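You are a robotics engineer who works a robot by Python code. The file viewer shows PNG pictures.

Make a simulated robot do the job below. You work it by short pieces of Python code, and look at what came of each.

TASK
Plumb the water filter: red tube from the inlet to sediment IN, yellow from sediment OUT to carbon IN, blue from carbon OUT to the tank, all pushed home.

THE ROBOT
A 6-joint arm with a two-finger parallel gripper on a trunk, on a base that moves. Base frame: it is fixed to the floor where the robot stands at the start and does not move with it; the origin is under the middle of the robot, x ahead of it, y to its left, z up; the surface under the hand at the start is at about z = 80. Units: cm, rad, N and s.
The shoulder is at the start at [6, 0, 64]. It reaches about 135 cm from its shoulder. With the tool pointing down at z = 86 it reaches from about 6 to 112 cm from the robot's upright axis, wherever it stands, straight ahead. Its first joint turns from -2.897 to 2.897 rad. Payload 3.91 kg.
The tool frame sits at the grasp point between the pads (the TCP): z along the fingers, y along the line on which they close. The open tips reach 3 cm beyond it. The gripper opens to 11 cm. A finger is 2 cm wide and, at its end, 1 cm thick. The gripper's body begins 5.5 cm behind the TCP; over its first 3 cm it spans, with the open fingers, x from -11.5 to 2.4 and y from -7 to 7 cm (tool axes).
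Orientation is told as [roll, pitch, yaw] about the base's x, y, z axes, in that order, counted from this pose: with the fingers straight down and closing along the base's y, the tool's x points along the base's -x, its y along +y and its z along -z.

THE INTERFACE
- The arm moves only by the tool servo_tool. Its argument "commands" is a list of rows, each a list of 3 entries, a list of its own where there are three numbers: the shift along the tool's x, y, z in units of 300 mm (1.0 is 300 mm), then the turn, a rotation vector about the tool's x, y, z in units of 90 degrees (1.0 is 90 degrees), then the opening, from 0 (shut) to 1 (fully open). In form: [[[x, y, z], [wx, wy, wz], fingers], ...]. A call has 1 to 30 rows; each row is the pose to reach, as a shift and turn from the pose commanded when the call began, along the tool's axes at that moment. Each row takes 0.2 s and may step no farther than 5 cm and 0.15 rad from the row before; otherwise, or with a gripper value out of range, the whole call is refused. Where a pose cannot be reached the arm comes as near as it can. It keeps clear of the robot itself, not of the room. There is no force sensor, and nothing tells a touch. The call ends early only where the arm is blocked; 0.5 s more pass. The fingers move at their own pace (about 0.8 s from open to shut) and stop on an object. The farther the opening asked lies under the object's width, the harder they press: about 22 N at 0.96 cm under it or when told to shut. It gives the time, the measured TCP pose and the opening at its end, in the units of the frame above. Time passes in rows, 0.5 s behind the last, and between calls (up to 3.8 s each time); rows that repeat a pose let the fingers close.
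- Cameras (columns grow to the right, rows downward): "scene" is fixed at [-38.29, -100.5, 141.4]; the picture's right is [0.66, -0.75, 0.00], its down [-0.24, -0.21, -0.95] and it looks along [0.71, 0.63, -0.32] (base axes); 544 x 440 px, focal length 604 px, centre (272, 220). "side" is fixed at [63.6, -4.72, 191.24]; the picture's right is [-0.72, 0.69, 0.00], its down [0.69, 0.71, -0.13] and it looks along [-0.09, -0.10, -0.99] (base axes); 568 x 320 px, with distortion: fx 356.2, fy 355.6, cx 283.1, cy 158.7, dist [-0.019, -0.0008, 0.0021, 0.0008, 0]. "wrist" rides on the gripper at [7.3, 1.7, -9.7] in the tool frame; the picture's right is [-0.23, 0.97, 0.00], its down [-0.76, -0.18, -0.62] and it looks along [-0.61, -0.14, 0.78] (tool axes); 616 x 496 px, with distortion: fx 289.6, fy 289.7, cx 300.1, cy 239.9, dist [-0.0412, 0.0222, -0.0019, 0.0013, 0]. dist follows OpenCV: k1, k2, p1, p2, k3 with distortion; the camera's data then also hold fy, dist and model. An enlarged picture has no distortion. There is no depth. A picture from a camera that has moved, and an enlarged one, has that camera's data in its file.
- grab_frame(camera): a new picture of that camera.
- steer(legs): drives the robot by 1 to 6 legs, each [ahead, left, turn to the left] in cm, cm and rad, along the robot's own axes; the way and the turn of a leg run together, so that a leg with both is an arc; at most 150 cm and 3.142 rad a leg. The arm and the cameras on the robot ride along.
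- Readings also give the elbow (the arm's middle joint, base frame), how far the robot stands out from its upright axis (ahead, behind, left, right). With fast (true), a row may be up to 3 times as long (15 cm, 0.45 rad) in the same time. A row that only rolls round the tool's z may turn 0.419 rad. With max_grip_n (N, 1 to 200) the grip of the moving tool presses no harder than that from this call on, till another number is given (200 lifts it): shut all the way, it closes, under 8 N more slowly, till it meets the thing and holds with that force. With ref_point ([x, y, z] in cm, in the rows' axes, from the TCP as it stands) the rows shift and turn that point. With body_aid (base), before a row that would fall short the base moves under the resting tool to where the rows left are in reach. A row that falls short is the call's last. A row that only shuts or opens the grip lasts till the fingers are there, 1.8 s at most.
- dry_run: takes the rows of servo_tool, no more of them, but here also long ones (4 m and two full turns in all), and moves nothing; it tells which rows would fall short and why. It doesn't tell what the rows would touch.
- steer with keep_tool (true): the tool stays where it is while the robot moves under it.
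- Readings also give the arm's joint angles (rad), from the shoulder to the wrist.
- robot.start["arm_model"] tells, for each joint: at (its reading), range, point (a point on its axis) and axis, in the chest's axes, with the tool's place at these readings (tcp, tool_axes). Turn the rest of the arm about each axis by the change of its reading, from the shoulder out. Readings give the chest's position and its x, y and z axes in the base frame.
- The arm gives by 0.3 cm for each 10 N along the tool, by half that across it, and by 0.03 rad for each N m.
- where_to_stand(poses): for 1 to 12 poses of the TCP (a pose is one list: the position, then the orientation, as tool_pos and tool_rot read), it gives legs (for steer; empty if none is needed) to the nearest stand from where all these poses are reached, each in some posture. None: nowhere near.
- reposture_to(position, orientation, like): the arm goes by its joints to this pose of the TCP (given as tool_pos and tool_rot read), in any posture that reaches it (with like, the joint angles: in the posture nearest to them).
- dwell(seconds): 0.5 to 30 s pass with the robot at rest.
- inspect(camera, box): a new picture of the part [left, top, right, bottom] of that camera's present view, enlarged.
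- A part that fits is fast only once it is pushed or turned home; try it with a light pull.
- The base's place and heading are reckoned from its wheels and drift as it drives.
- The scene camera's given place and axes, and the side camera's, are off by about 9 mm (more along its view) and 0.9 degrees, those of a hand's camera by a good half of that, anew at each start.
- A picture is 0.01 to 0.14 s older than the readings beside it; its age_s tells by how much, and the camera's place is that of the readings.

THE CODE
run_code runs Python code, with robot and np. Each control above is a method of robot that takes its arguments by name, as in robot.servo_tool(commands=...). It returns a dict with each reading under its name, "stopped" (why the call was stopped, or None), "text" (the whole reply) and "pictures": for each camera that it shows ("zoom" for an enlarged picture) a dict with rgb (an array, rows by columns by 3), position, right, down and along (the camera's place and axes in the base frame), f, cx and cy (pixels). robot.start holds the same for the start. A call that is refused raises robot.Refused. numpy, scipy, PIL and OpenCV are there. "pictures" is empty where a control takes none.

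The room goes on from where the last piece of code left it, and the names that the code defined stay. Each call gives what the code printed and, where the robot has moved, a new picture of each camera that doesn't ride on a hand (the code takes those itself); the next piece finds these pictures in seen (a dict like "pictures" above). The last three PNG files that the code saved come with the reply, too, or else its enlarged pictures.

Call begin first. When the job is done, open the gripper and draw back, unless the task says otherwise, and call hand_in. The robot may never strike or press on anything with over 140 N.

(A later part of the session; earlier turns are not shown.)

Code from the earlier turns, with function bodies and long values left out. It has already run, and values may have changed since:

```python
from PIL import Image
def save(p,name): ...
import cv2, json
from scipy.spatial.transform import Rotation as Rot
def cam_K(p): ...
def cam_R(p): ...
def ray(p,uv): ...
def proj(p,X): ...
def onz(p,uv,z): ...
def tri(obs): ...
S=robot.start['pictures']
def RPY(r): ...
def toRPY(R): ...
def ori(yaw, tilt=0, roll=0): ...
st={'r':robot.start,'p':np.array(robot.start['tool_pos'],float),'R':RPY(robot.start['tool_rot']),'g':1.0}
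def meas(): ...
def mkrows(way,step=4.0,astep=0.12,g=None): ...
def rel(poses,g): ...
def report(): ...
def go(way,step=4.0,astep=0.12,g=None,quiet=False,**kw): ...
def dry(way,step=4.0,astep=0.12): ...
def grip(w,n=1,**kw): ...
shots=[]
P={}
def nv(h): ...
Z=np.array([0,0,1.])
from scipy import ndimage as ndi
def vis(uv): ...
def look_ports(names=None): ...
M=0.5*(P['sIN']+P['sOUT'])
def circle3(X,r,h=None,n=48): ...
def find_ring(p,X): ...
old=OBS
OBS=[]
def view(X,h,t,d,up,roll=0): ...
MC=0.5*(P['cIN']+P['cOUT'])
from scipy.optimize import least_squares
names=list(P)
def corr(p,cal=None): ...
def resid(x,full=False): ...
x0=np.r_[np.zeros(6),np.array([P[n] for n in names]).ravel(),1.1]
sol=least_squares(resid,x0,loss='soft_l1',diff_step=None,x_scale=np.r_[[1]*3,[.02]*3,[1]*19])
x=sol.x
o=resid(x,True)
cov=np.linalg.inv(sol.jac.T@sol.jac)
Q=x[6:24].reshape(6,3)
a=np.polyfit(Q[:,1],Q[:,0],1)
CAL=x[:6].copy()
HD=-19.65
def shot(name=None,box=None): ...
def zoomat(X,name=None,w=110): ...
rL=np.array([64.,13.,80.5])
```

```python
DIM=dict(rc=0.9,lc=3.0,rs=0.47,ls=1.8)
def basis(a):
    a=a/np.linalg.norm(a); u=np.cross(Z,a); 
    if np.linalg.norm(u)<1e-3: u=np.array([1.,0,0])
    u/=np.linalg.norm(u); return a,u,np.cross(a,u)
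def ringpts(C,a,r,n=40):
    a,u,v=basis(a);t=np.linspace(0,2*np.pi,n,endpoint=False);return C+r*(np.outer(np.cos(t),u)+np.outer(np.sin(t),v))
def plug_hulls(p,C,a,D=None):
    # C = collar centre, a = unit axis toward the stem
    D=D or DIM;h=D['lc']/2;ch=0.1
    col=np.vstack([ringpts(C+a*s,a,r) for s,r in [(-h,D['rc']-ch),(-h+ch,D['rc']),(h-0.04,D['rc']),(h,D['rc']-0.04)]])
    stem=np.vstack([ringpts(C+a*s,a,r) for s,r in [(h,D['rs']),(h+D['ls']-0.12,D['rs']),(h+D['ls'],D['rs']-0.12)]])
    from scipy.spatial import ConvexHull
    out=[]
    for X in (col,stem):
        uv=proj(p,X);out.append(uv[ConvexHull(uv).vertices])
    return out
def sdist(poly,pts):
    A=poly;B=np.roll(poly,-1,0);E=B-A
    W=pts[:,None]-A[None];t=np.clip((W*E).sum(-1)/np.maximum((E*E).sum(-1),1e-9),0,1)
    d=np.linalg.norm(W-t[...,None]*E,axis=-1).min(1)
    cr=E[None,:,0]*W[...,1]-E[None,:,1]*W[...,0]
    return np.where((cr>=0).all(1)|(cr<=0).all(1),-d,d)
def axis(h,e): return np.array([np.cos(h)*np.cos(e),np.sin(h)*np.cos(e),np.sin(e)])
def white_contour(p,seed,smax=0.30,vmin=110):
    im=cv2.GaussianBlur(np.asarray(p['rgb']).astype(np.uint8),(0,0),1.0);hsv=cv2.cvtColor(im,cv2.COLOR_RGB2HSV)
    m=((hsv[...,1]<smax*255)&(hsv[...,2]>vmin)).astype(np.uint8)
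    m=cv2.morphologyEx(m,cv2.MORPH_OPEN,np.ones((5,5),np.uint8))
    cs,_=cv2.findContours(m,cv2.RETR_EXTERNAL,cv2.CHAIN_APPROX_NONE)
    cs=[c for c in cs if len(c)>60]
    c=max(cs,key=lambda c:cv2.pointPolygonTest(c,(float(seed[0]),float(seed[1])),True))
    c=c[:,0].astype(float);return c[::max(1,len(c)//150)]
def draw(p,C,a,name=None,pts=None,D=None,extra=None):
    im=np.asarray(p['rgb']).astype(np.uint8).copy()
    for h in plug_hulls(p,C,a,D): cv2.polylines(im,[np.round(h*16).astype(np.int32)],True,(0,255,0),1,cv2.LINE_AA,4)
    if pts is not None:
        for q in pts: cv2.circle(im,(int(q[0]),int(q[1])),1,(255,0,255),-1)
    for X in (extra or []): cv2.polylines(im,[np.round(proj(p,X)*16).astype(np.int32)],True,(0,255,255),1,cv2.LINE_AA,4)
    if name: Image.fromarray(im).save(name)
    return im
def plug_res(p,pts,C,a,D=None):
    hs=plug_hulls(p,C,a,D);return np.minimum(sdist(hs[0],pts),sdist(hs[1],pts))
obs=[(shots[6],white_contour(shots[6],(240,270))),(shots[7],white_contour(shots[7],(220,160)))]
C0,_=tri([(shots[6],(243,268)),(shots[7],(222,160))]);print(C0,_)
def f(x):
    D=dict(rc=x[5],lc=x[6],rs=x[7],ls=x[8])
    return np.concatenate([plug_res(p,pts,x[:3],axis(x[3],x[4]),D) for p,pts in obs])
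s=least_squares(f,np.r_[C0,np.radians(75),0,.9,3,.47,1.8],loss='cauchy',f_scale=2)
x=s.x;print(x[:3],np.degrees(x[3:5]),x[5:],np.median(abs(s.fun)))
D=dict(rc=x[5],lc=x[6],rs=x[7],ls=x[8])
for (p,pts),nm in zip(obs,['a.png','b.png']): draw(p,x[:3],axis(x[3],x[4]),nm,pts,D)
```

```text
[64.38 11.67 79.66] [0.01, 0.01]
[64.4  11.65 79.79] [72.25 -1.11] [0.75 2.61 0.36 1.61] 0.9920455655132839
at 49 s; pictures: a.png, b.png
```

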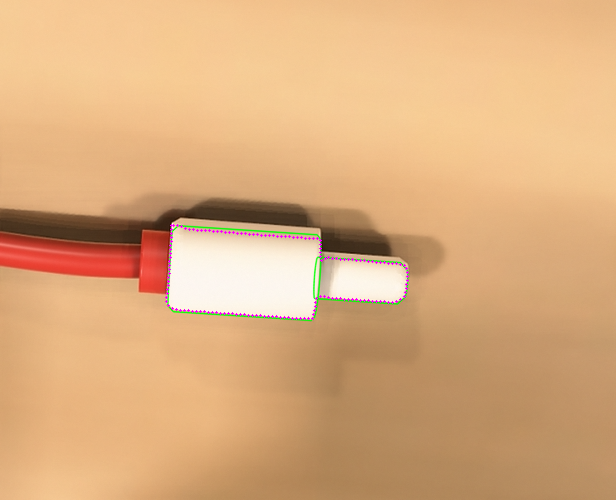

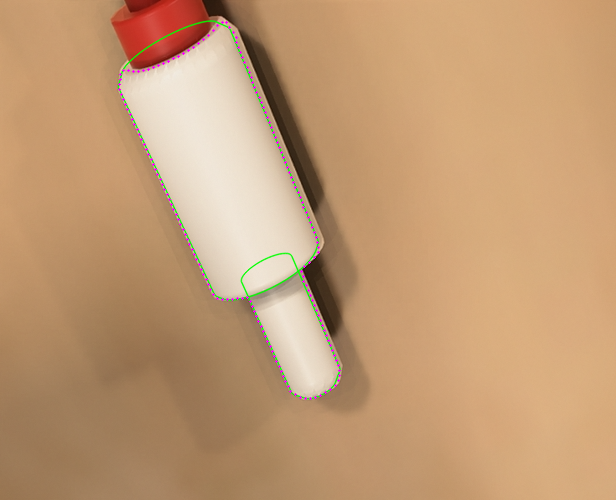

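```python
def edge_pts(p,C,a,D=None,rng=10,mask=None,sp=5,minmag=2.0):
    im=cv2.GaussianBlur(np.asarray(p['rgb']).astype(np.float32),(0,0),1.0)
    hs=plug_hulls(p,C,a,D);out=[];H,W=im.shape[:2]
    for k,h in enumerate(hs):
        cl=np.vstack([h,h[:1]]);L=np.r_[0,np.cumsum(np.linalg.norm(np.diff(cl,axis=0),axis=1))]
        s=np.arange(0,L[-1],sp);f=lambda s:np.c_[np.interp(s%L[-1],L,cl[:,0]),np.interp(s%L[-1],L,cl[:,1])]
        q=f(s);t=f(s+2)-f(s-2);t/=np.linalg.norm(t,axis=1)[:,None];n=np.c_[t[:,1],-t[:,0]]
        n*=np.sign(((q-h.mean(0))*n).sum(1))[:,None]
        ok=(sdist(hs[1-k],q)>4)&(q[:,0]>rng)&(q[:,0]<W-rng)&(q[:,1]>rng)&(q[:,1]<H-rng)
        if mask is not None: ok&=mask(q,k)
        for qq,nn in zip(q[ok],n[ok]):
            u=np.arange(-rng,rng+.01,0.5);X=qq+u[:,None]*nn
            pr=np.stack([ndi.map_coordinates(im[...,c],[X[:,1],X[:,0]],order=1) for c in range(3)],1)
            g=np.linalg.norm(np.gradient(pr,axis=0),axis=1)*2;i=np.argmax(g*np.exp(-0.5*(u/(rng*1.0))**2))
            if g[i]>minmag and 0<i<len(u)-1: out.append(X[i])
    return np.array(out)
C,a=x[:3],axis(x[3],x[4]);xx=x.copy();xx[5:]=[.8,2.6,.4,1.6]
for rng in (10,6,4):
    D=dict(rc=xx[5],lc=xx[6],rs=xx[7],ls=xx[8])
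    obs=[(p,edge_pts(p,xx[:3],axis(xx[3],xx[4]),D,rng)) for p in (shots[6],shots[7])]
    s=least_squares(f,xx,loss='cauchy',f_scale=1);xx=s.x;print(xx[:3],np.degrees(xx[3:5]),xx[5:]*10,np.median(abs(s.fun)))
D=dict(rc=xx[5],lc=xx[6],rs=xx[7],ls=xx[8])
ims=[draw(p,xx[:3],axis(xx[3],xx[4]),None,pts,D) for p,pts in obs];Image.fromarray(np.hstack(ims)).save('a.png')
redL=(xx[:3].copy(),xx[3])
A=shot(None,[130,170,240,258]);B=shot(None,[390,125,500,213])
grip(0,1);C_=shot(None,[250,140,360,228]);E=shot()
Image.fromarray(np.hstack([A['rgb'],B['rgb']])).save('b.png');Image.fromarray(np.hstack([C_['rgb'][:496],E['rgb']])).save('c.png')
```

```text
[64.41 11.67 79.63] [72.2 -0.2] [ 8.07 26.3   3.99 16.02] 0.22316029427650988
[64.41 11.67 79.63] [72.19 -0.23] [ 8.07 26.29  3.98 16.02] 0.06904959016847698
[64.41 11.67 79.64] [72.13 -0.42] [ 8.07 26.31  3.98 16.06] 0.04701626078263404
shot 8
shot 9
t 50.3 pos [ 61.94  14.08 100.02] err [-0.06  0.08  0.02] rerr(deg) [ 0.13 -0.06  0.03] w 0.01 q [-0.197, -0.072, 0.0, 1.782, 0.147, 1.326, -0.967] stopped None
shot 10
shot 11
at 50 s; pictures: scene, side, a.png, b.png, c.png
```

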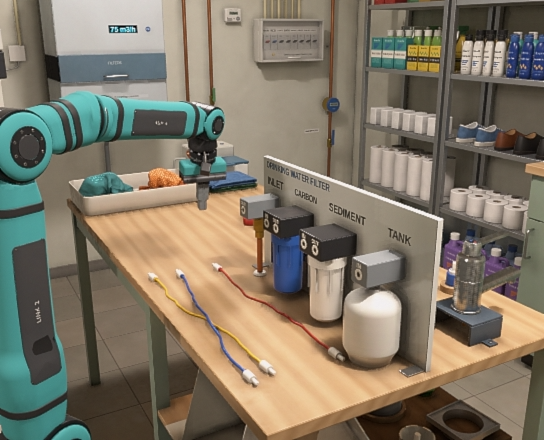

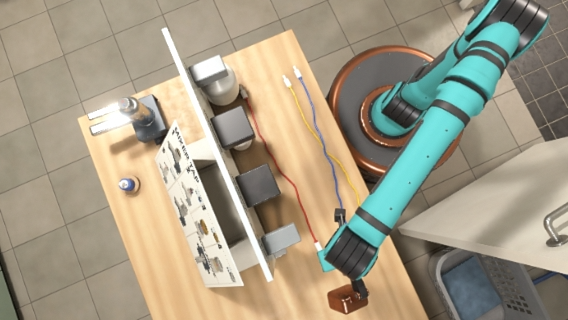

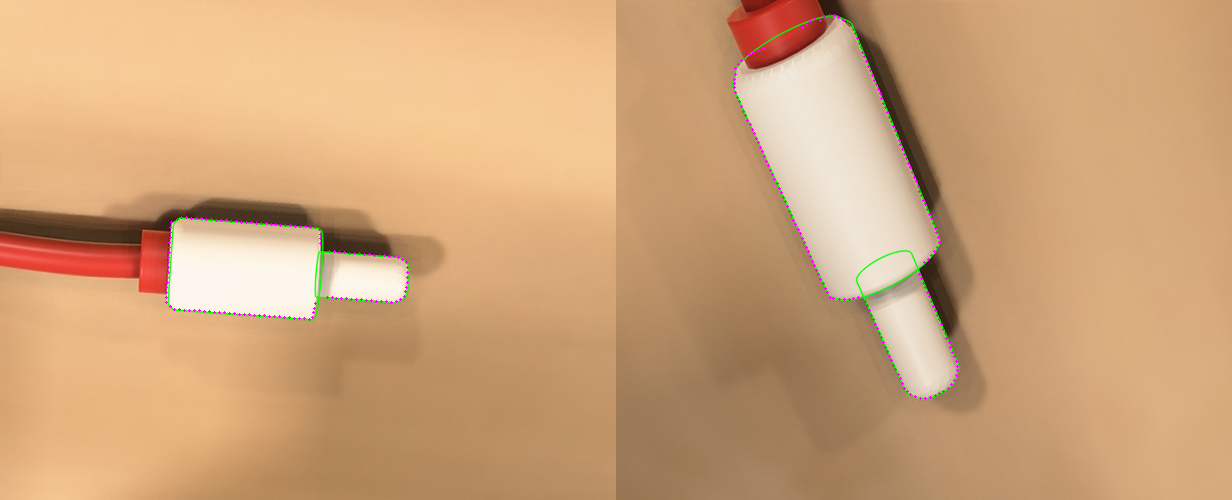

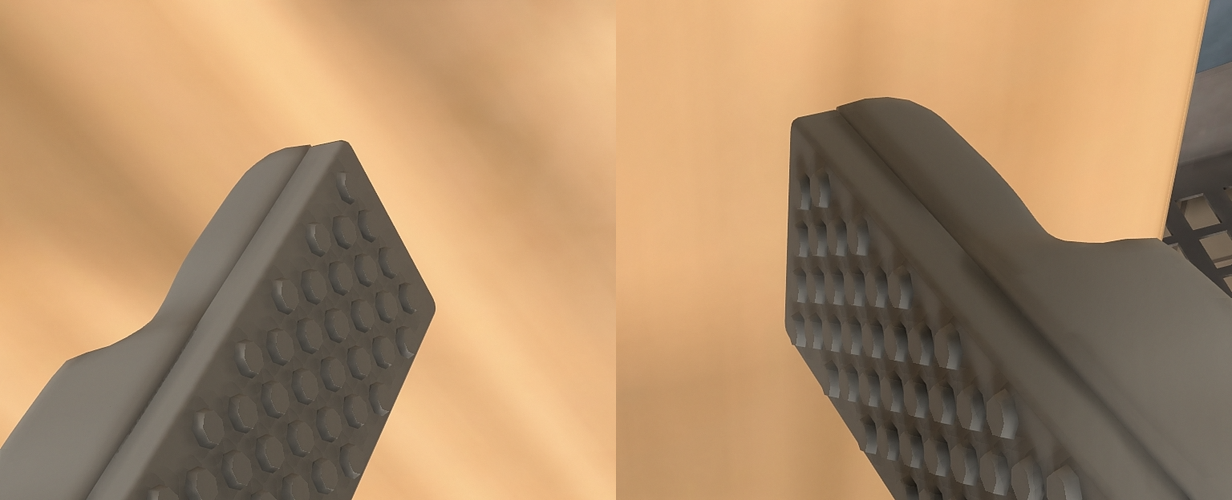

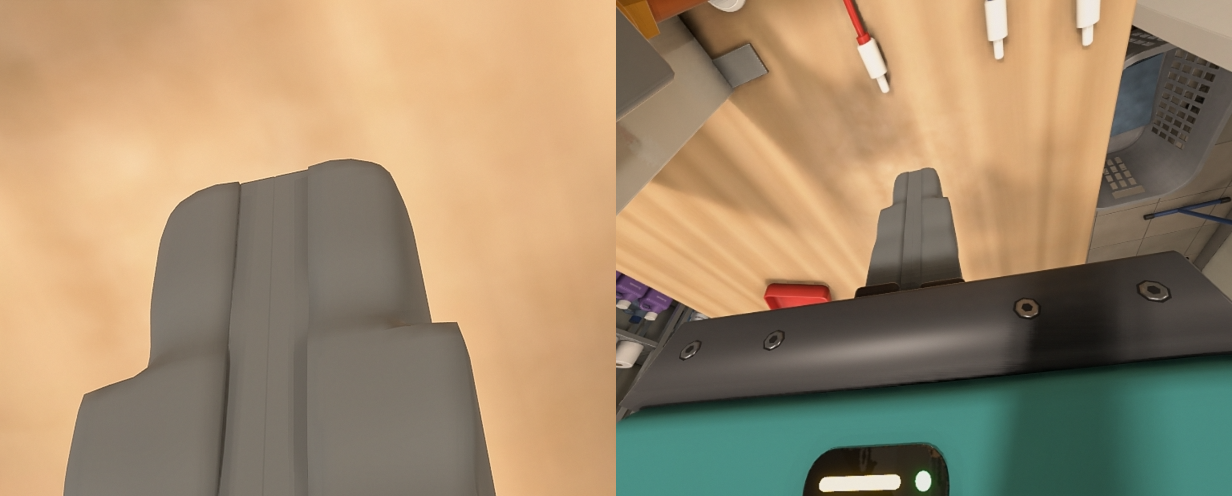

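```python
DIM=dict(rc=0.803,lc=2.61,rs=0.399,ls=1.6)
def totool(p):
    q=dict(p);R=p['tR'];q['position']=R.T@(p['position']-p['tp'])
    for k in('right','down','along'): q[k]=R.T@p[k]
    return q
def ony(p,uv,y):
    o,v=ray(p,uv);return o+v*(y-o[1])/v[1]
At,Bt,Ct=totool(A),totool(B),totool(C_)
print(At['position'],Bt['position'],Ct['position'])
for a_,b_ in [((345,138),(176,117)),((438,308),(169,336))]:
    print(ony(At,a_,-5.51),ony(Bt,b_,5.51))
    A2=dict(At);A2['position']=At['position']+[0,5.51,0];B2=dict(Bt);B2['position']=Bt['position']-[0,5.51,0]
    print(tri([(A2,a_),(B2,b_)]))
print(proj(Ct,[[1,0,3],[1,0,0]]))
```

```text
[ 7.26  1.7  -8.67] [ 7.26  1.7  -8.67] [ 7.21  1.69 -8.86]
[ 1.41 -5.51  3.89] [1.56 5.51 3.54]
(array([1.46, 0.07, 3.77]), [0.0, 0.0])
[-0.56 -5.51  3.9 ] [-0.4   5.51  3.56]
(array([-0.51,  0.06,  3.78]), [0.02, 0.02])
[[280.72 251.77]
 [272.8  466.72]]
at 50 s; pictures: none, as the robot has not moved
```

```python
ms=[totool(p) for n,p,uv,b in OBS[6:]]
MP=np.mean([m['position'] for m in ms],0);MR=Rot.from_matrix([cam_R(m) for m in ms]).mean().as_matrix();print(MP,np.std([m['position'] for m in ms],0),MR)
def nominal_tool_cam(p):
    q=dict(p);q['position']=MP;q['right'],q['down'],q['along']=MR;return q
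FO=[(A,(345,138),(0.98,-5.51,2.98)),(A,(438,308),(-0.98,-5.51,2.98)),(B,(176,117),(0.98,5.51,2.98)),(B,(169,336),(-0.98,5.51,2.98))]
def resid2(x):
    r=resid(x);o=[]
    for p,uv,X in FO:
        q=corr(nominal_tool_cam(p),x[:6]);o+=list((proj(q,X)-uv)*np.linalg.norm(X-q['position'])/q['f']/0.02)
    return np.r_[r,o]
x0=np.r_[CAL,np.array([P[n] for n in names]).ravel(),1.04]
sol=least_squares(resid2,x0,loss='soft_l1',x_scale=np.r_[[1]*3,[.02]*3,[1]*19])
x=sol.x;print('cal',x[:3],np.degrees(x[3:6]),'rad',x[24]*10)
o=resid(x,True);print('rms',o.std(0),sol.fun[-8:]*0.02)
Q=x[6:24].reshape(6,3)
for n,v in zip(names,Q): print(n,v)
a=np.polyfit(Q[:,1],Q[:,0],1);print(np.degrees(np.arctan(a[0])),Q[:,0]-np.polyval(a,Q[:,1]), np.linalg.norm(np.diff(Q,axis=0),axis=1))
```

```text
[ 7.36  1.69 -9.68] [0.1  0.02 0.07] [[-0.23  0.97 -0.  ]
 [-0.76 -0.18 -0.62]
 [-0.61 -0.14  0.78]]
cal [0.06 0.45 0.51] [-0.19 -0.77 -0.56] rad 10.464670406358687
rms [0.08 0.08 0.03] [ 0.03 -0.01  0.01  0.02 -0.02  0.03 -0.01  0.  ]
inlet [65.44  2.73 98.21]
cIN [61.31 -8.9  98.12]
cOUT [ 59.85 -13.01  98.1 ]
sIN [ 55.7  -24.36  98.16]
sOUT [ 54.45 -28.65  98.  ]
tank [ 49.26 -42.41  98.18]
19.651404650966715 [-0.03  0.    0.   -0.1   0.2  -0.08] [12.34  4.37 12.08  4.47 14.71]
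at 50 s; pictures: none, as the robot has not moved
```

```python
CAL=x[:6].copy()
N=nv(HD);Lf=nv(HD+90)
def W(u,v,z): return N*u+Lf*v+Z*z
def UV(X): return np.array([X@N,X@Lf,X[2]])
U0=np.mean(Q@N);Z0=np.mean(Q[:,2]);print(U0,Z0,Q@Lf)
for n,v in zip(names,Q): P[n]=W(U0,v@Lf,Z0)
MP=np.array([7.3,1.7,-9.7])
def settle(s=1.0):
    st['r']=robot.dwell(seconds=s)
grip(5)
go((W(36,15,108),ori(HD,0)));settle(0.5)
p=shot('a.png')
z=zoomat(W(42,5,80),'b.png',200)
go((W(45,45,115),ori(HD,0)));settle(0.5)
p2=shot('c.png')
```

```text
60.73349002476973 98.12891513668875 [ 24.57  12.24   7.87  -4.21  -8.67 -23.37]
t 51.1 pos [ 61.97  14.04 100.  ] err [-0.03  0.04  0.  ] rerr(deg) [0.1  0.02 0.1 ] w 4.95 q [-0.195, -0.072, 0.0, 1.782, 0.147, 1.328, -0.967] stopped None
t 54.3 pos [ 38.53   2.24 107.99] err [-0.42  0.22 -0.01] rerr(deg) [ 0.05 -0.2  -0.17] w 4.95 q [-0.065, -0.449, 0.0, 1.936, 0.0, 1.649, 0.41] stopped None
shot 12
shot 13
t 57.8 pos [ 57.42  27.39 115.28] err [-0.09  0.14  0.28] rerr(deg) [-0.02 -0.24 -0.  ] w 4.95 q [-0.49, -0.005, 0.0, 1.428, -0.002, 1.714, 0.833] stopped None
shot 14
at 58 s; pictures: scene, side, a.png, b.png, c.png
```

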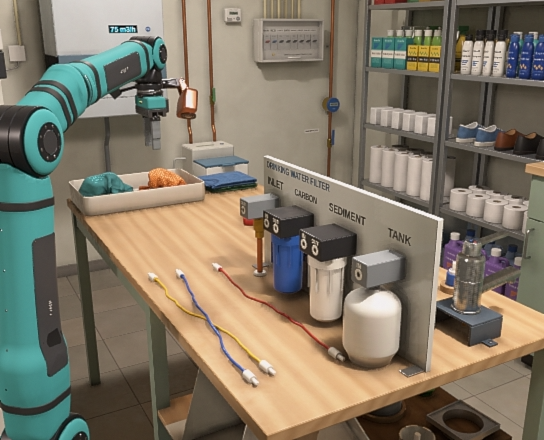

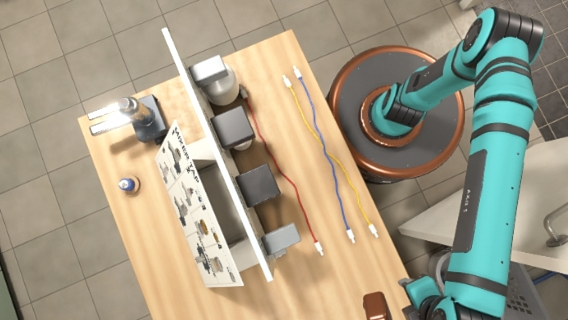

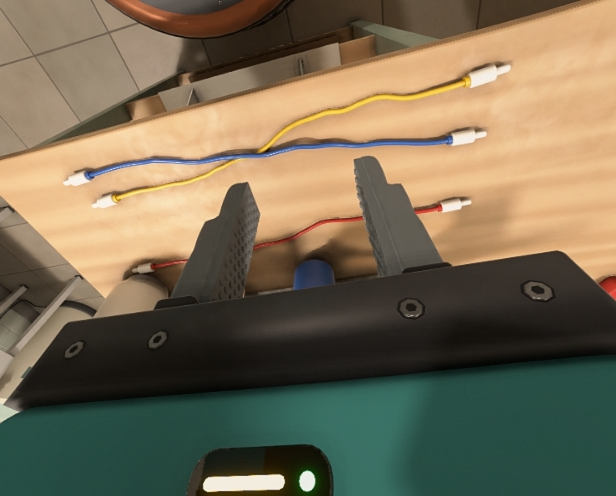

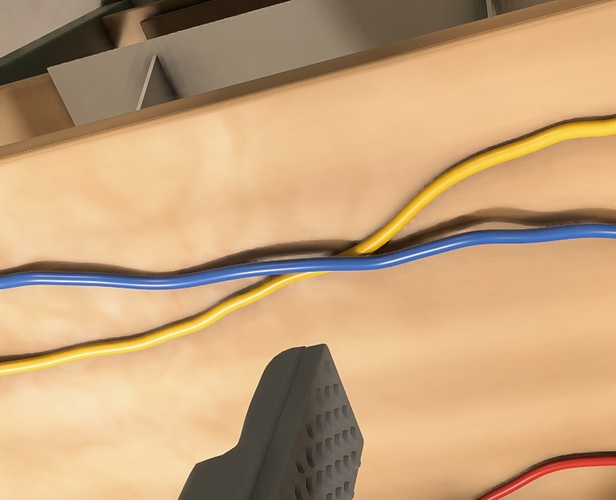

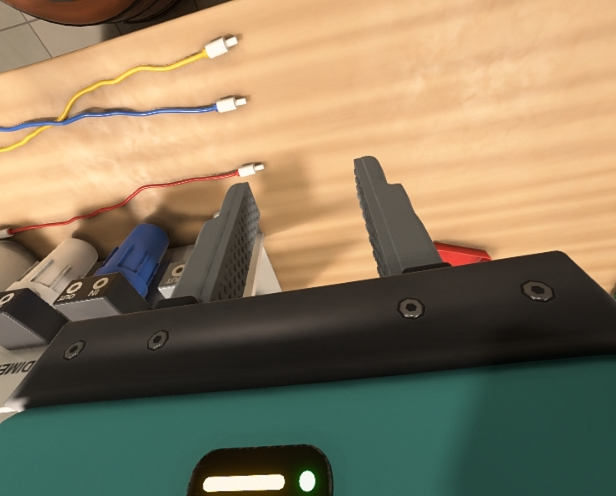

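```python
def recorr(p,oldcal):
    return p
ZP=80.3
for uv in [(330,180),(392,167)]: print('board foot',UV(onz(corr(shots[0]),uv,ZP-0.8)))
for uv in [(305,186),(362,172)]: print('board foot',UV(onz(corr(shots[1]),uv,ZP-0.8)))
print('dish',UV(onz(shots[14],(440,243),82)),UV(onz(shots[14],(488,252),82)))
print('edge',UV(onz(shots[14],(0,73),79.5)),UV(onz(shots[14],(238,0),79.5)),UV(onz(shots[12],(0,157),79.5)),UV(onz(shots[12],(580,2),79.5)))
for n,a,b in [('bL',(464,137),(483,134)),('yL',(483,75),(505,69)),('rL',(451,206),(467,203)),('bR',(78,179),(66,183)),('yR',(105,202),(94,206)),('rR',(145,269),(134,272))]:
    c=onz(shots[12],a,ZP);d=onz(shots[12],b,ZP)-c;print(n,c,UV(c),np.degrees(np.arctan2(d[1],d[0])))
TILT=15
def fit_plug(p,C,a,seed=True,mask=None,rngs=(14,8,5,4),fixz=None,name='a.png',smax=0.30,vmin=110,prior_e=None):
    x=np.r_[C,np.arctan2(a[1],a[0]),np.arcsin(a[2])];x0=x.copy()
    def f(x,pts):
        r=plug_res(p,pts,x[:3],axis(x[3],x[4]))
        if fixz is not None: r=np.r_[r,(x[2]-fixz)*300,(x[4]-x0[4])*3000]
        return r
    if seed:
        pts=white_contour(p,proj(p,C),smax,vmin)
        sh=pts.mean(0)-np.vstack(plug_hulls(p,C,a)).mean(0);d=np.linalg.norm(C-p['position'])/p['f']
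        x[:3]+=(p['right']*sh[0]+p['down']*sh[1])*d
        g=lambda x,pts:np.r_[f(x,pts),(x[2]-x0[2])*100,(x[4]-x0[4])*1000]
        x=least_squares(g,x,args=(pts,),loss='cauchy',f_scale=10).x
    for rng in rngs:
        pts=edge_pts(p,x[:3],axis(x[3],x[4]),None,rng,mask)
        s=least_squares(f,x,args=(pts,),loss='cauchy',f_scale=1.0);x=s.x
    draw(p,x[:3],axis(x[3],x[4]),name,pts)
    print('plug',x[:3],'uv',UV(x[:3]),'head/elev',np.degrees(x[3:5]),'res',round(float(np.median(abs(s.fun))),2),len(pts))
    return x[:3],axis(x[3],x[4])
def hd(a): return np.degrees(np.arctan2(a[1],a[0]))
def grasp_pose(C,h,tilt=None,zt=2.58,back=0.2):
    R=ori(h,TILT if tilt is None else tilt); return C-nv(h)*back-R[:,2]*zt,R
c=onz(shots[12],(464,137),ZP);d=onz(shots[12],(483,134),ZP)-c;h=hd(d)
gp,gR=grasp_pose(c,h)
go([(gp+Z*20,gR),(gp+Z*6,gR)],g=4/11);settle(1)
shot('b.png')
p=zoomat(c,None,130);bL=fit_plug(p,c,nv(h))
```

```text
board foot [70.56 19.35 79.5 ]
board foot [70.59 28.77 79.5 ]
board foot [70.14 -1.95 79.5 ]
board foot [69.78  7.02 79.5 ]
dish [78.32 64.03 82.  ] [82.77 73.44 82.  ]
edge [35.35  3.06 79.5 ] [35.51 38.69 79.5 ] [ 34.93 -29.2   79.5 ] [35.02 43.43 79.5 ]
bL [54.79 16.05 80.3 ] [46.2  33.54 80.3 ] 67.19697143063323
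yL [48.72 19.59 80.3 ] [39.29 34.84 80.3 ] 72.16774798922084
rL [64.44 11.84 80.3 ] [56.71 32.82 80.3 ] 71.00230685901752
bR [ 31.08 -32.19  80.3 ] [ 40.1  -19.87  80.3 ] -105.76646382518955
yR [ 35.61 -32.3   80.3 ] [ 44.4  -18.45  80.3 ] -103.34507798473905
rR [ 48.4  -38.95  80.3 ] [ 58.68 -20.41  80.3 ] -103.62038478816376
t 62.9 pos [54.48 15.32 89.13] err [0.03 0.07 0.34] rerr(deg) [-0.18  0.14  0.08] w 3.98 q [-0.22, -0.175, 0.0, 2.089, 0.237, 1.084, -1.051] stopped None
shot 15
shot 16
plug [54.73 15.79 80.65] uv [46.23 33.27 80.65] head/elev [68.48 -1.16] res 0.04 153
at 64 s; pictures: scene, side, b.png, a.png
```

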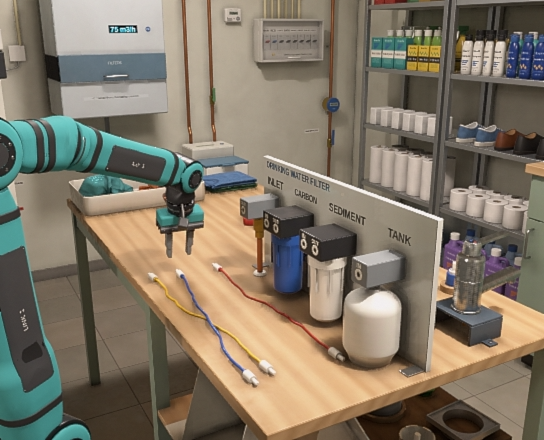

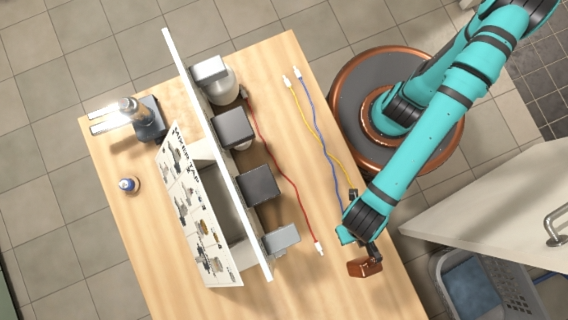

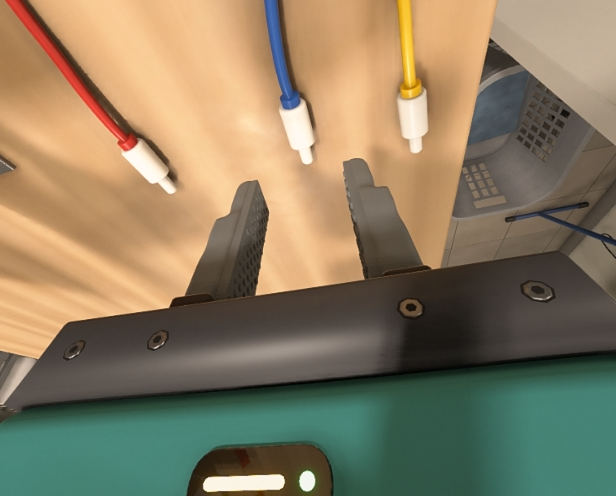

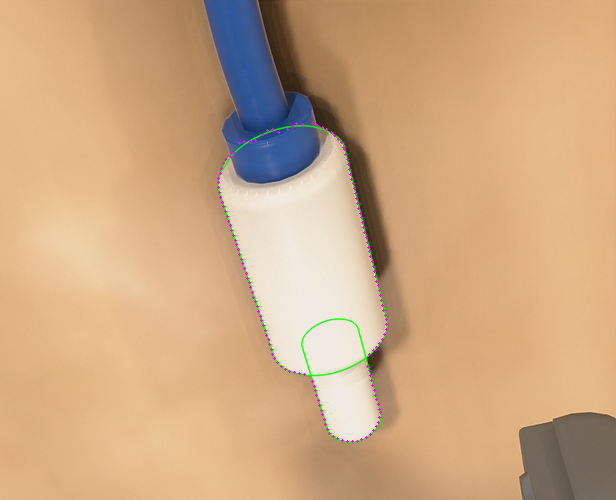

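```python
def sync(s=1.0):
    settle(s); st['p'],st['R']=meas()
_edge=edge_pts
def rear_mask(p,C,a):
    from scipy.spatial import ConvexHull
    uv=proj(p,np.vstack([ringpts(C-a*1.3,a,0.62),ringpts(C-a*1.95,a,0.62)]));h=uv[ConvexHull(uv).vertices]
    return lambda q,k: sdist(h,q)>2
def edge_pts(p,C,a,D=None,rng=10,mask=None,sp=5,minmag=2.0):
    rm=rear_mask(p,C,a)
    m=rm if mask is None else (lambda q,k: rm(q,k)&mask(q,k))
    return _edge(p,C,a,D,rng,m,sp,minmag)
def intool(C,a):
    p,R=meas();c=R.T@(C-p);b=R.T@a
    print('in tool',c,'axis',b,'tilt',round(np.degrees(np.arctan2(b[2],-b[0])),2),'side',round(np.degrees(np.arcsin(b[1])),2));return c,b
sync(0.5)
gp,gR=grasp_pose(bL[0],hd(bL[1]))
go((gp+Z*1.5,gR),step=2,g=3.6/11);sync(1)
p=zoomat(bL[0],None,130);bL=fit_plug(p,*bL,seed=False);intool(*bL);print(meas()[0]-gp)
```

```text
t 65.4 pos [54.29 14.97 84.51] err [-0.12 -0.01 -0.13] rerr(deg) [ 0.16 -0.24 -0.22] w 3.56 q [-0.211, -0.152, 0.0, 2.159, 0.262, 0.995, -1.107] stopped None
shot 17
plug [54.93 15.94 80.66] uv [46.37 33.48 80.66] head/elev [68.37 -1.53] res 0.03 136
in tool [-0.09 -0.19  3.97] axis [-0.96  0.    0.29] tilt 16.72 side 0.06
[-0.08 -0.01  1.32]
at 66 s; pictures: scene, side, a.png
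```

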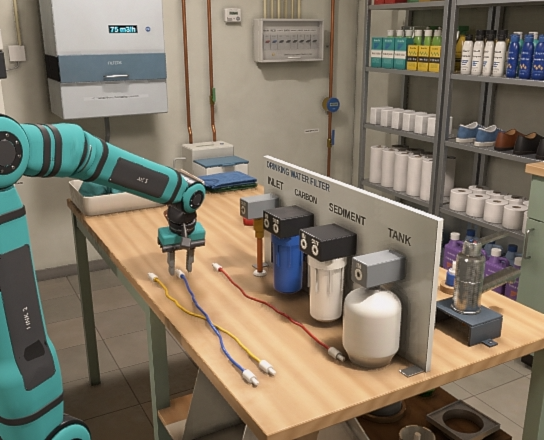

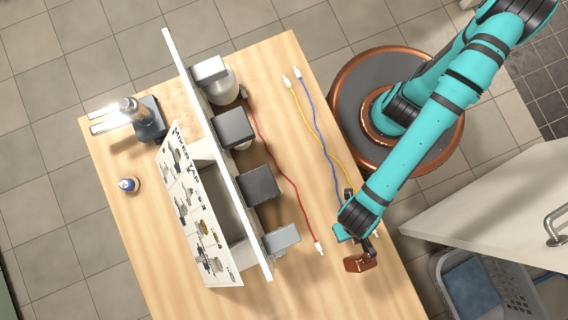

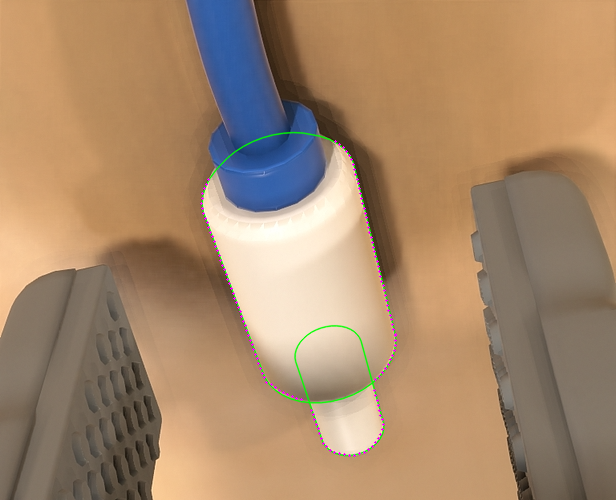

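```python
gp,gR=grasp_pose(bL[0],hd(bL[1]))
go((gp,gR),step=0.7);grip(0,2)
go((gp+Z*6,gR),step=2);sync(0.7)
tp,tR=meas();C=tp+tR@np.array([-0.2,0,2.63]);a=nv(hd(bL[1]))
p=zoomat(C,None,130);C,a=fit_plug(p,C,a,seed=False);held=intool(C,a)
shot('b.png')
```

```text
t 67.2 pos [54.7  15.01 83.12] err [ 0.09 -0.12 -0.03] rerr(deg) [ 0.16 -0.24 -0.17] w 3.52 q [-0.215, -0.138, 0.0, 2.171, 0.265, 0.969, -1.112] stopped None
t 68.0 pos [54.66 15.06 83.12] err [ 0.05 -0.07 -0.03] rerr(deg) [ 0.18 -0.19 -0.22] w 1.36 q [-0.215, -0.138, 0.0, 2.171, 0.265, 0.97, -1.112] stopped None
t 69.2 pos [54.66 15.23 88.85] err [ 0.05  0.1  -0.3 ] rerr(deg) [ 0.14 -0.29 -0.13] w 1.36 q [-0.215, -0.173, 0.0, 2.091, 0.248, 1.08, -1.077] stopped None
shot 18
plug [55.17 16.34 86.04] uv [46.46 33.94 86.04] head/elev [69.23 -0.35] res 0.73 105
in tool [-0.41 -0.01  3.01] axis [-0.96  0.02  0.27] tilt 15.59 side 0.99
shot 19
at 70 s; pictures: scene, side, a.png, b.png
```

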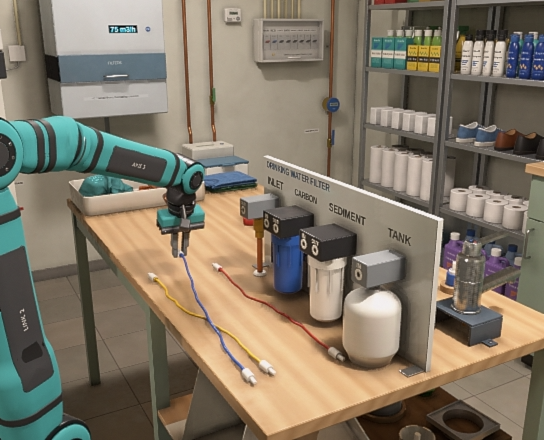

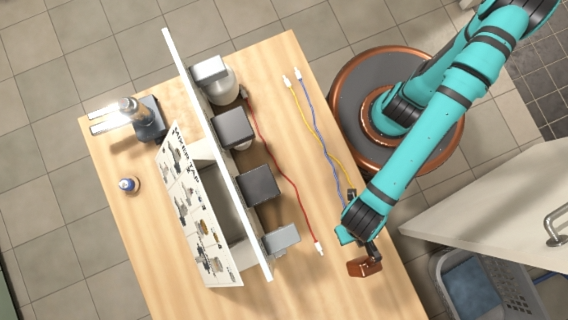

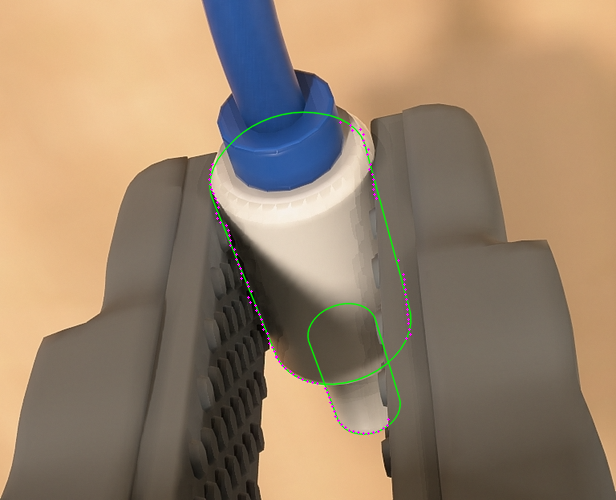

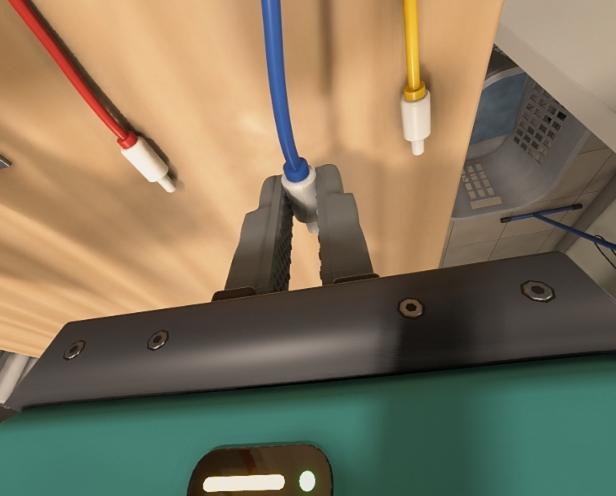

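```python
def scene_zoom(box,name,cam='scene'):
    p=robot.inspect(camera=cam,box=[int(b) for b in box])['pictures']['zoom'];save(p,name);return p
go([(W(44,27,100),ori(70,15)),(W(42,17,120),ori(70,15))],step=2.5);settle(1)
scene_zoom([100,100,380,400],'a.png')
```

```text
t 73.3 pos [ 45.32   1.96 120.4 ] err [0.05 0.07 0.4 ] rerr(deg) [-0.32  0.41 -0.03] w 1.36 q [0.08, -0.316, 0.0, 1.628, 0.251, 1.759, -1.246] stopped None
at 74 s; pictures: scene, side, a.png
```

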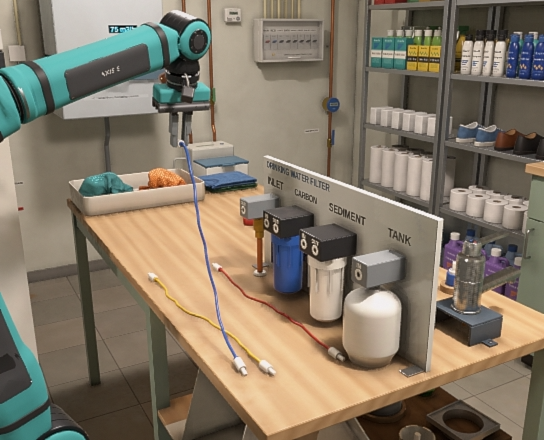

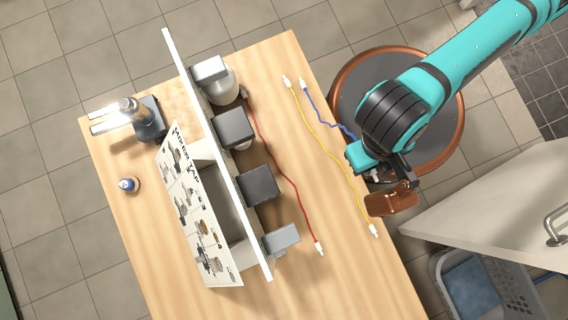

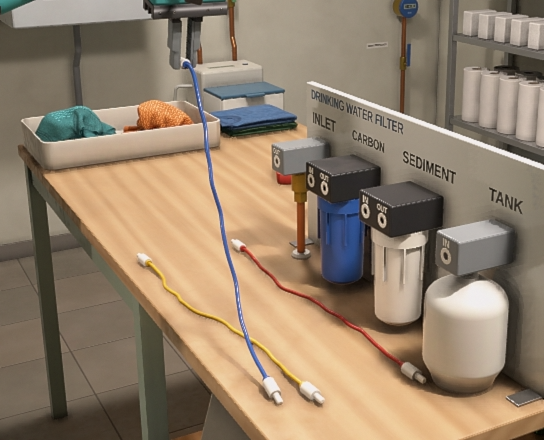

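```python
for uv in [(84,215),(204,197)]: print(UV(onz(S['scene'],uv,78)),UV(onz(S['scene'],uv,80)))
print(UV(onz(S['scene'],(153,277),78)),UV(onz(S['scene'],(217,266),78)))
go([(W(42,5,132),ori(70,15)),(W(43,5,146),ori(70,15))],step=2);settle(2)
scene_zoom([100,40,400,400],'a.png')
```

```text
[35.56 92.97 78.  ] [34.37 86.65 80.  ]
[79.41 93.4  78.  ] [76.83 87.07 80.  ]
[39.64 32.19 78.  ] [57.  30.9 78. ]
t 77.2 pos [ 41.98  -8.08 131.04] err [ -0.2    1.67 -14.96] rerr(deg) [-0.39 -0.09  0.01] w 1.36 q [0.363, -0.258, 0.0, 1.372, 0.284, 2.011, -1.463] stopped None
at 79 s; pictures: scene, side, a.png
```

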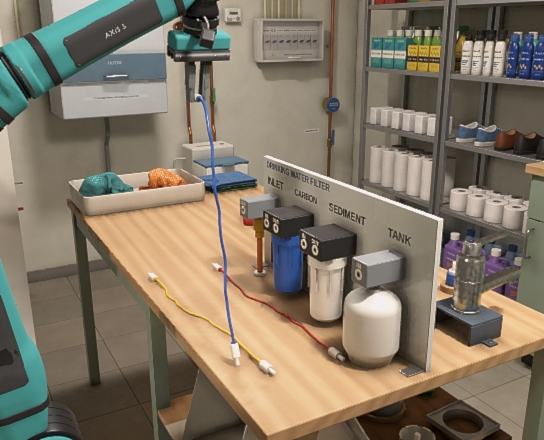

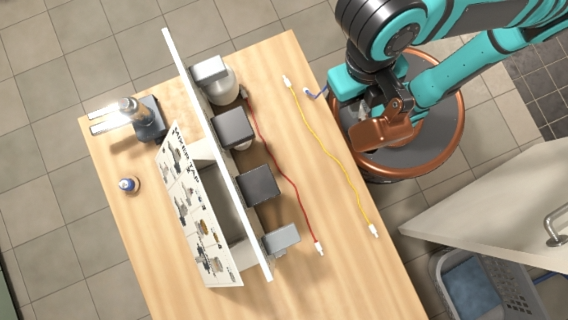

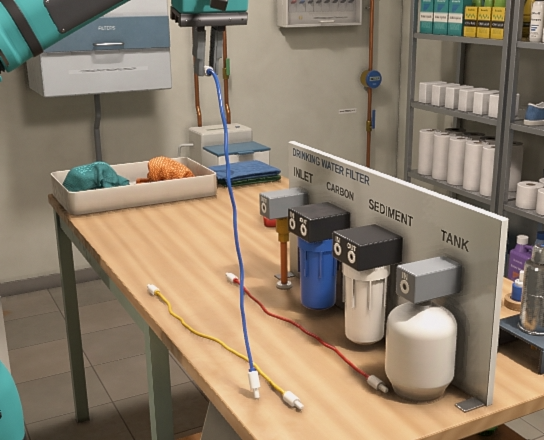

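```python
print(st['r']['text']); st['p'],st['R']=meas()
def go(way,step=4.0,astep=0.12,g=None,quiet=False,tol=1.2,**kw):
    if isinstance(way,tuple): way=[way]
    if g is not None: st['g']=g
    poses=mkrows(way,step,astep)
    while poses:
        ch,poses=poses[:30],poses[30:]
        rows=rel(ch,st['g'])
        d=robot.dry_run(commands=rows)
        if 'every row is in reach' not in d['text']:
            print(d['text']); raise RuntimeError('out of reach, not moved')
        r=robot.servo_tool(commands=rows,**kw); st['r']=r
        st['p'],st['R']=ch[-1]
        if r['stopped'] or np.linalg.norm(meas()[0]-st['p'])>tol:
            print('STOPPED/SHORT',r['text']); report(); st['p'],st['R']=meas(); raise RuntimeError('stopped')
    if not quiet: report()
    return r
way=[(W(43,6,133),ori(70,15,-20)),(W(46,6,141),ori(70,15,-25)),(W(48,47,141),ori(70,15,-15))]
dry(way)
dry(way+[(W(48,47,130),ori(70,15,-10)),(W(48,70,108),ori(70,15,0)),(W(48,80,84),ori(70,15,0))])
```

```text
t: 79.2
tool_pos: [42.0, -8.09, 131.03]
tool_rot: [-0.004, -0.256, 1.223]
width: 1.36
joint angles: [0.363, -0.258, 0.0, 1.372, 0.284, 2.011, -1.463]
elbow: [-3.9, 3.87, 122.47]
robot x, y, heading: [-0.02, -0.17, -0.002]
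stands out: [51.8, 30.5, 30.5, 30.5]
chest position: [6.17, 0.04, 63.94]
chest axes: [[1.0, 0.0, -0.0015], [0.0, 1.0, 0.0002], [0.0015, -0.0002, 1.0]]
every row is in reach
every row is in reach
at 79 s; pictures: scene, side
```

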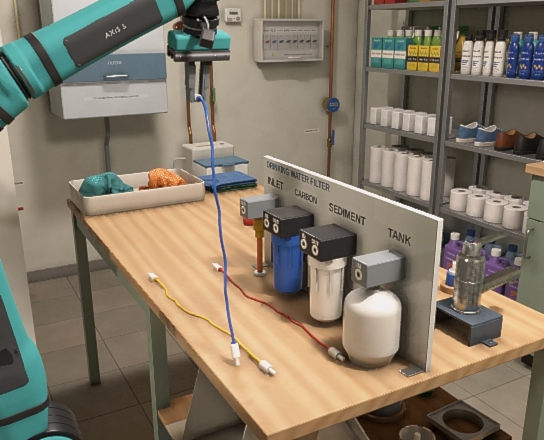

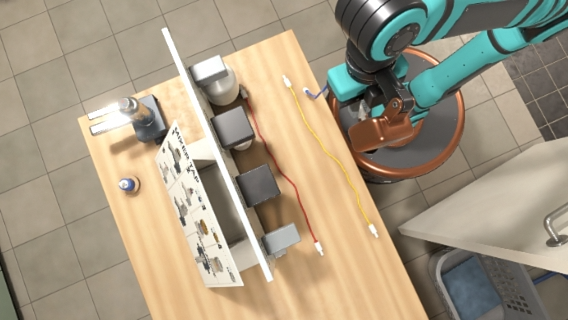

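```python
go([(W(43,6,133),ori(70,15,-20)),(W(46,6,141),ori(70,15,-25))],step=1.5)
go([(W(48,40,141),ori(70,15,-15)),(W(62,48,139),ori(70,15,-10))],step=1.5);settle(3)
scene_zoom([100,0,400,300],'a.png')
```

```text
t 81.6 pos [ 45.11 -10.04 140.76] err [-0.23 -0.22 -0.24] rerr(deg) [ 0.25 -0.19  0.05] w 1.36 q [0.379, -0.246, 0.0, 1.182, 0.257, 1.756, -1.436] stopped None
would fall short: row 2, 3, 4 (row 2: joint 5 at its end (1 is at the shoulder); short by 0.8 cm and 0.017 rad; no clear posture reaches the last pose from here; it does with the base 20.0 cm ahead and 0.0 to the left; it does with the tool turned by [0.209, -0.471, -0.035] rad about the base axes; with body_aid the robot looks for a place from which the rows are in reach)
Traceback (most recent call last):
  File "code21", line 3, in <module>
    go([(W(48,40,141),ori(70,15,-15)),(W(62,48,139),ori(70,15,-10))],step=1.5);settle(3)
    ~~^^^^^^^^^^^^^^^^^^^^^^^^^^^^^^^^^^^^^^^^^^^^^^^^^^^^^^^^^^^^^^^^^^^^^^^^
  File "code20", line 12, in go
    print(d['text']); raise RuntimeError('out of reach, not moved')
                      ^^^^^^^^^^^^^^^^^^^^^^^^^^^^^^^^^^^^^^^^^^^^^
RuntimeError: out of reach, not moved
at 89 s; pictures: scene, side
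```

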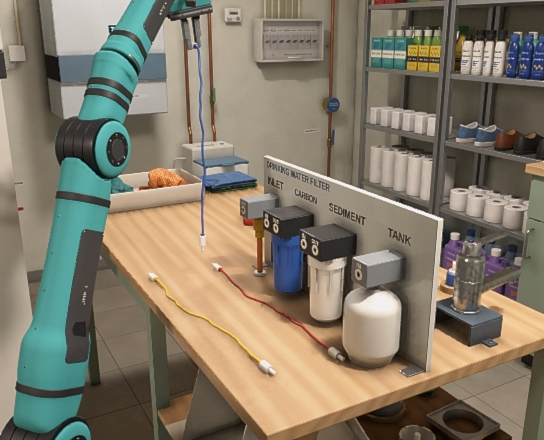

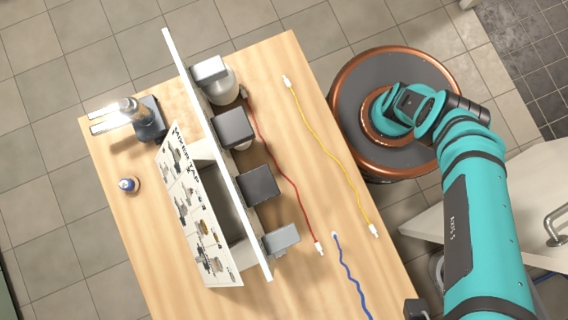

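```python
print(UV(st['p']),UV(meas()[0]))
go([(W(60,50,137),ori(70,15,-22))],step=1.2);settle(2.5)
go([(W(59,52,131),ori(70,15,-15)),(W(57,60,120),ori(70,15,-5)),(W(54,69,105),ori(75,15,0)),(W(48,75,92),ori(85,15,0)),(W(44,77,85.5),ori(90,15,0))],step=2)
settle(1);shot('b.png')
scene_zoom([60,120,300,310],'a.png')
```

```text
[ 56.91  45.09 139.73] [ 56.82  44.99 139.81]
t 94.6 pos [ 73.47  26.73 136.94] err [ 0.15 -0.18 -0.06] rerr(deg) [0.03 0.05 0.09] w 1.36 q [-0.401, 0.297, 0.0, 0.635, -0.08, 1.751, -0.805] stopped None
t 105.3 pos [67.49 57.78 85.69] err [0.16 0.06 0.19] rerr(deg) [ 0.01 -0.22 -0.1 ] w 1.36 q [-0.707, 0.386, 0.0, 1.477, 0.218, 1.11, -0.944] stopped None
shot 20
at 106 s; pictures: scene, side, b.png, a.png
```

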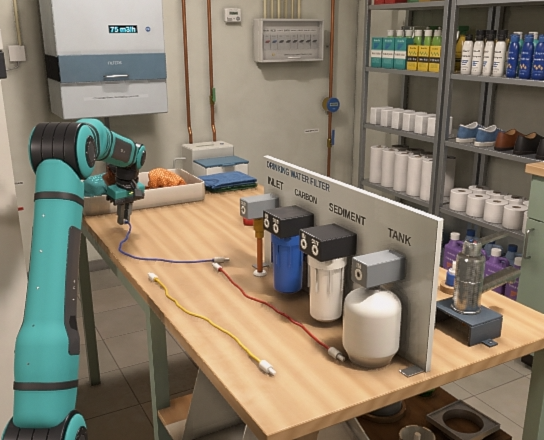

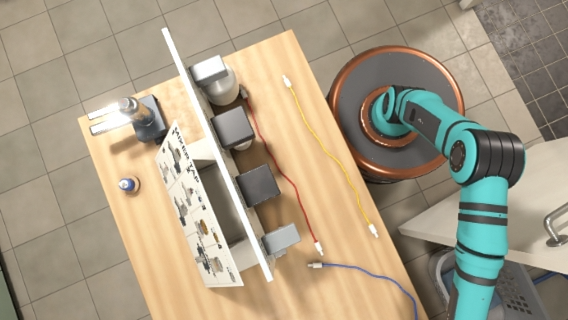

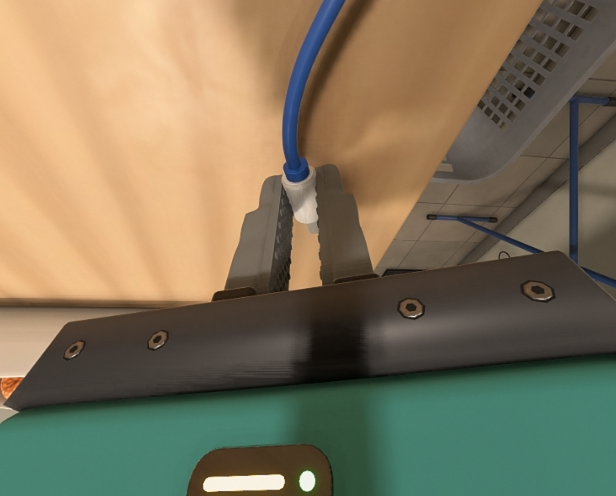

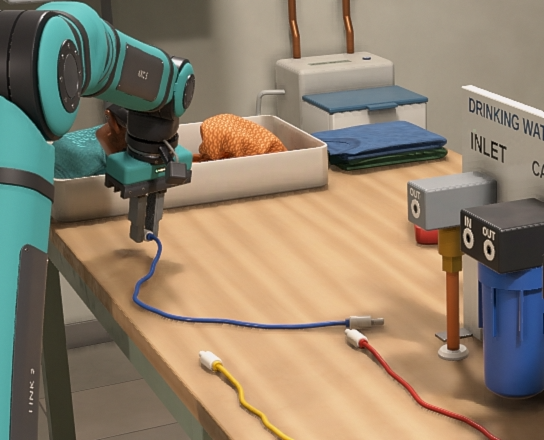

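```python
go([(W(53,75,85.5),ori(55,15,0)),(W(54,75,83.5),ori(52,15,0))],step=1.5);settle(0.5)
grip(3.6,1)
go((st['p']+Z*10,st['R']),step=2);settle(0.5);shot('b.png')
c=W(56.71,32.82,80.6)
gp,gR=grasp_pose(c,72)
go([(gp+Z*14,gR),(gp+Z*5,gR)]);sync(1)
shot('c.png')
p=zoomat(c,None,130);rL=fit_plug(p,c,nv(72))
```

```text
t 108.6 pos [76.26 52.44 83.68] err [ 0.18 -0.03  0.18] rerr(deg) [ 0.35 -0.13  0.23] w 1.36 q [-0.625, 0.421, 0.0, 1.461, 0.087, 1.0, -0.323] stopped None
t 109.6 pos [76.25 52.47 83.71] err [ 0.17 -0.    0.21] rerr(deg) [ 0.08 -0.2   0.11] w 3.56 q [-0.627, 0.422, 0.0, 1.459, 0.086, 1.002, -0.323] stopped None
t 111.1 pos [76.2  52.39 93.59] err [ 0.12 -0.08  0.09] rerr(deg) [ 0.08 -0.2   0.11] w 3.56 q [-0.625, 0.393, 0.0, 1.318, 0.079, 1.171, -0.307] stopped None
shot 21
t 114.8 pos [64.35 10.93 88.22] err [ 0.17 -0.08  0.13] rerr(deg) [-0.13 -0.25  0.06] w 3.56 q [-0.103, -0.014, 0.0, 1.948, 0.265, 1.108, -1.264] stopped None
shot 22
shot 23
plug [64.4  11.9  80.56] uv [56.65 32.86 80.56] head/elev [72.4  -1.26] res 0.04 134
at 116 s; pictures: scene, side, b.png, c.png, a.png
```

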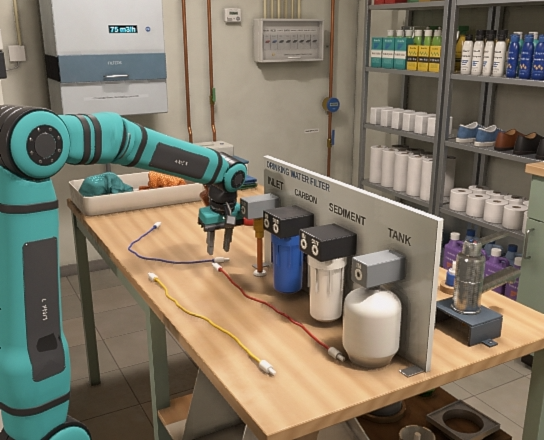

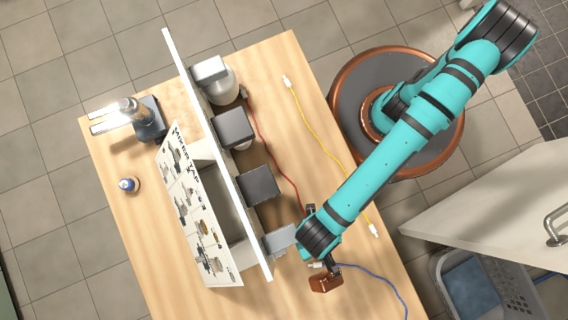

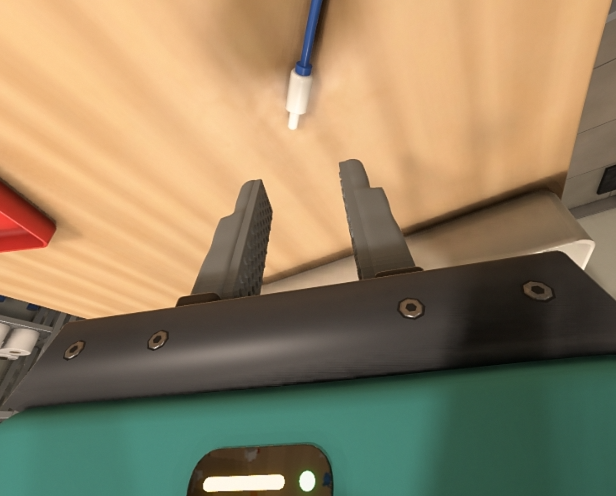

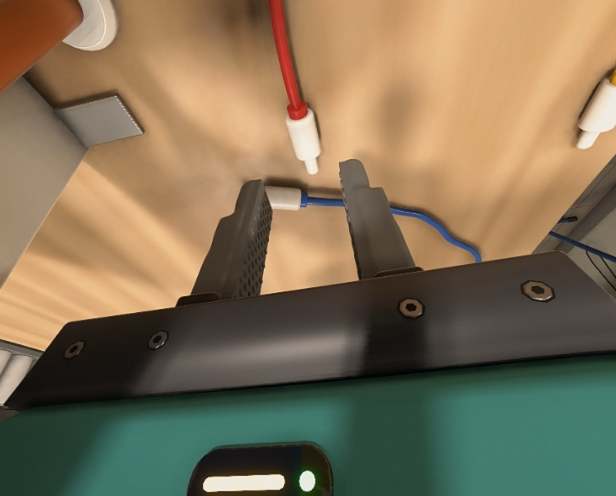

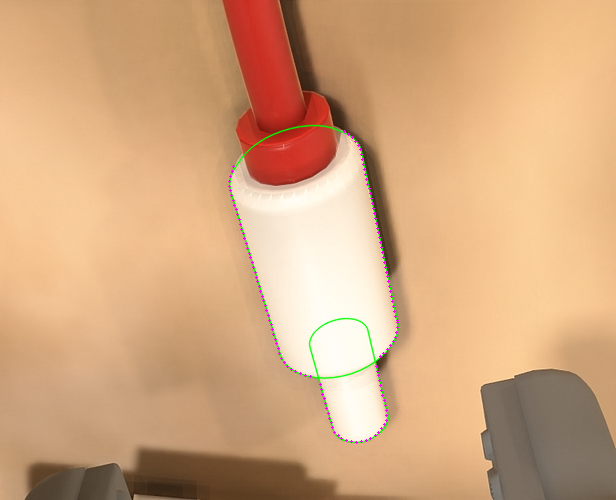

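```python
scene_zoom([170,150,300,290],'a.png');scene_zoom([250,190,380,300],'b.png','side')
print(UV(st['p']))
```

```text
[56.94 31.94 88.22]
at 116 s; pictures: a.png, b.png
```

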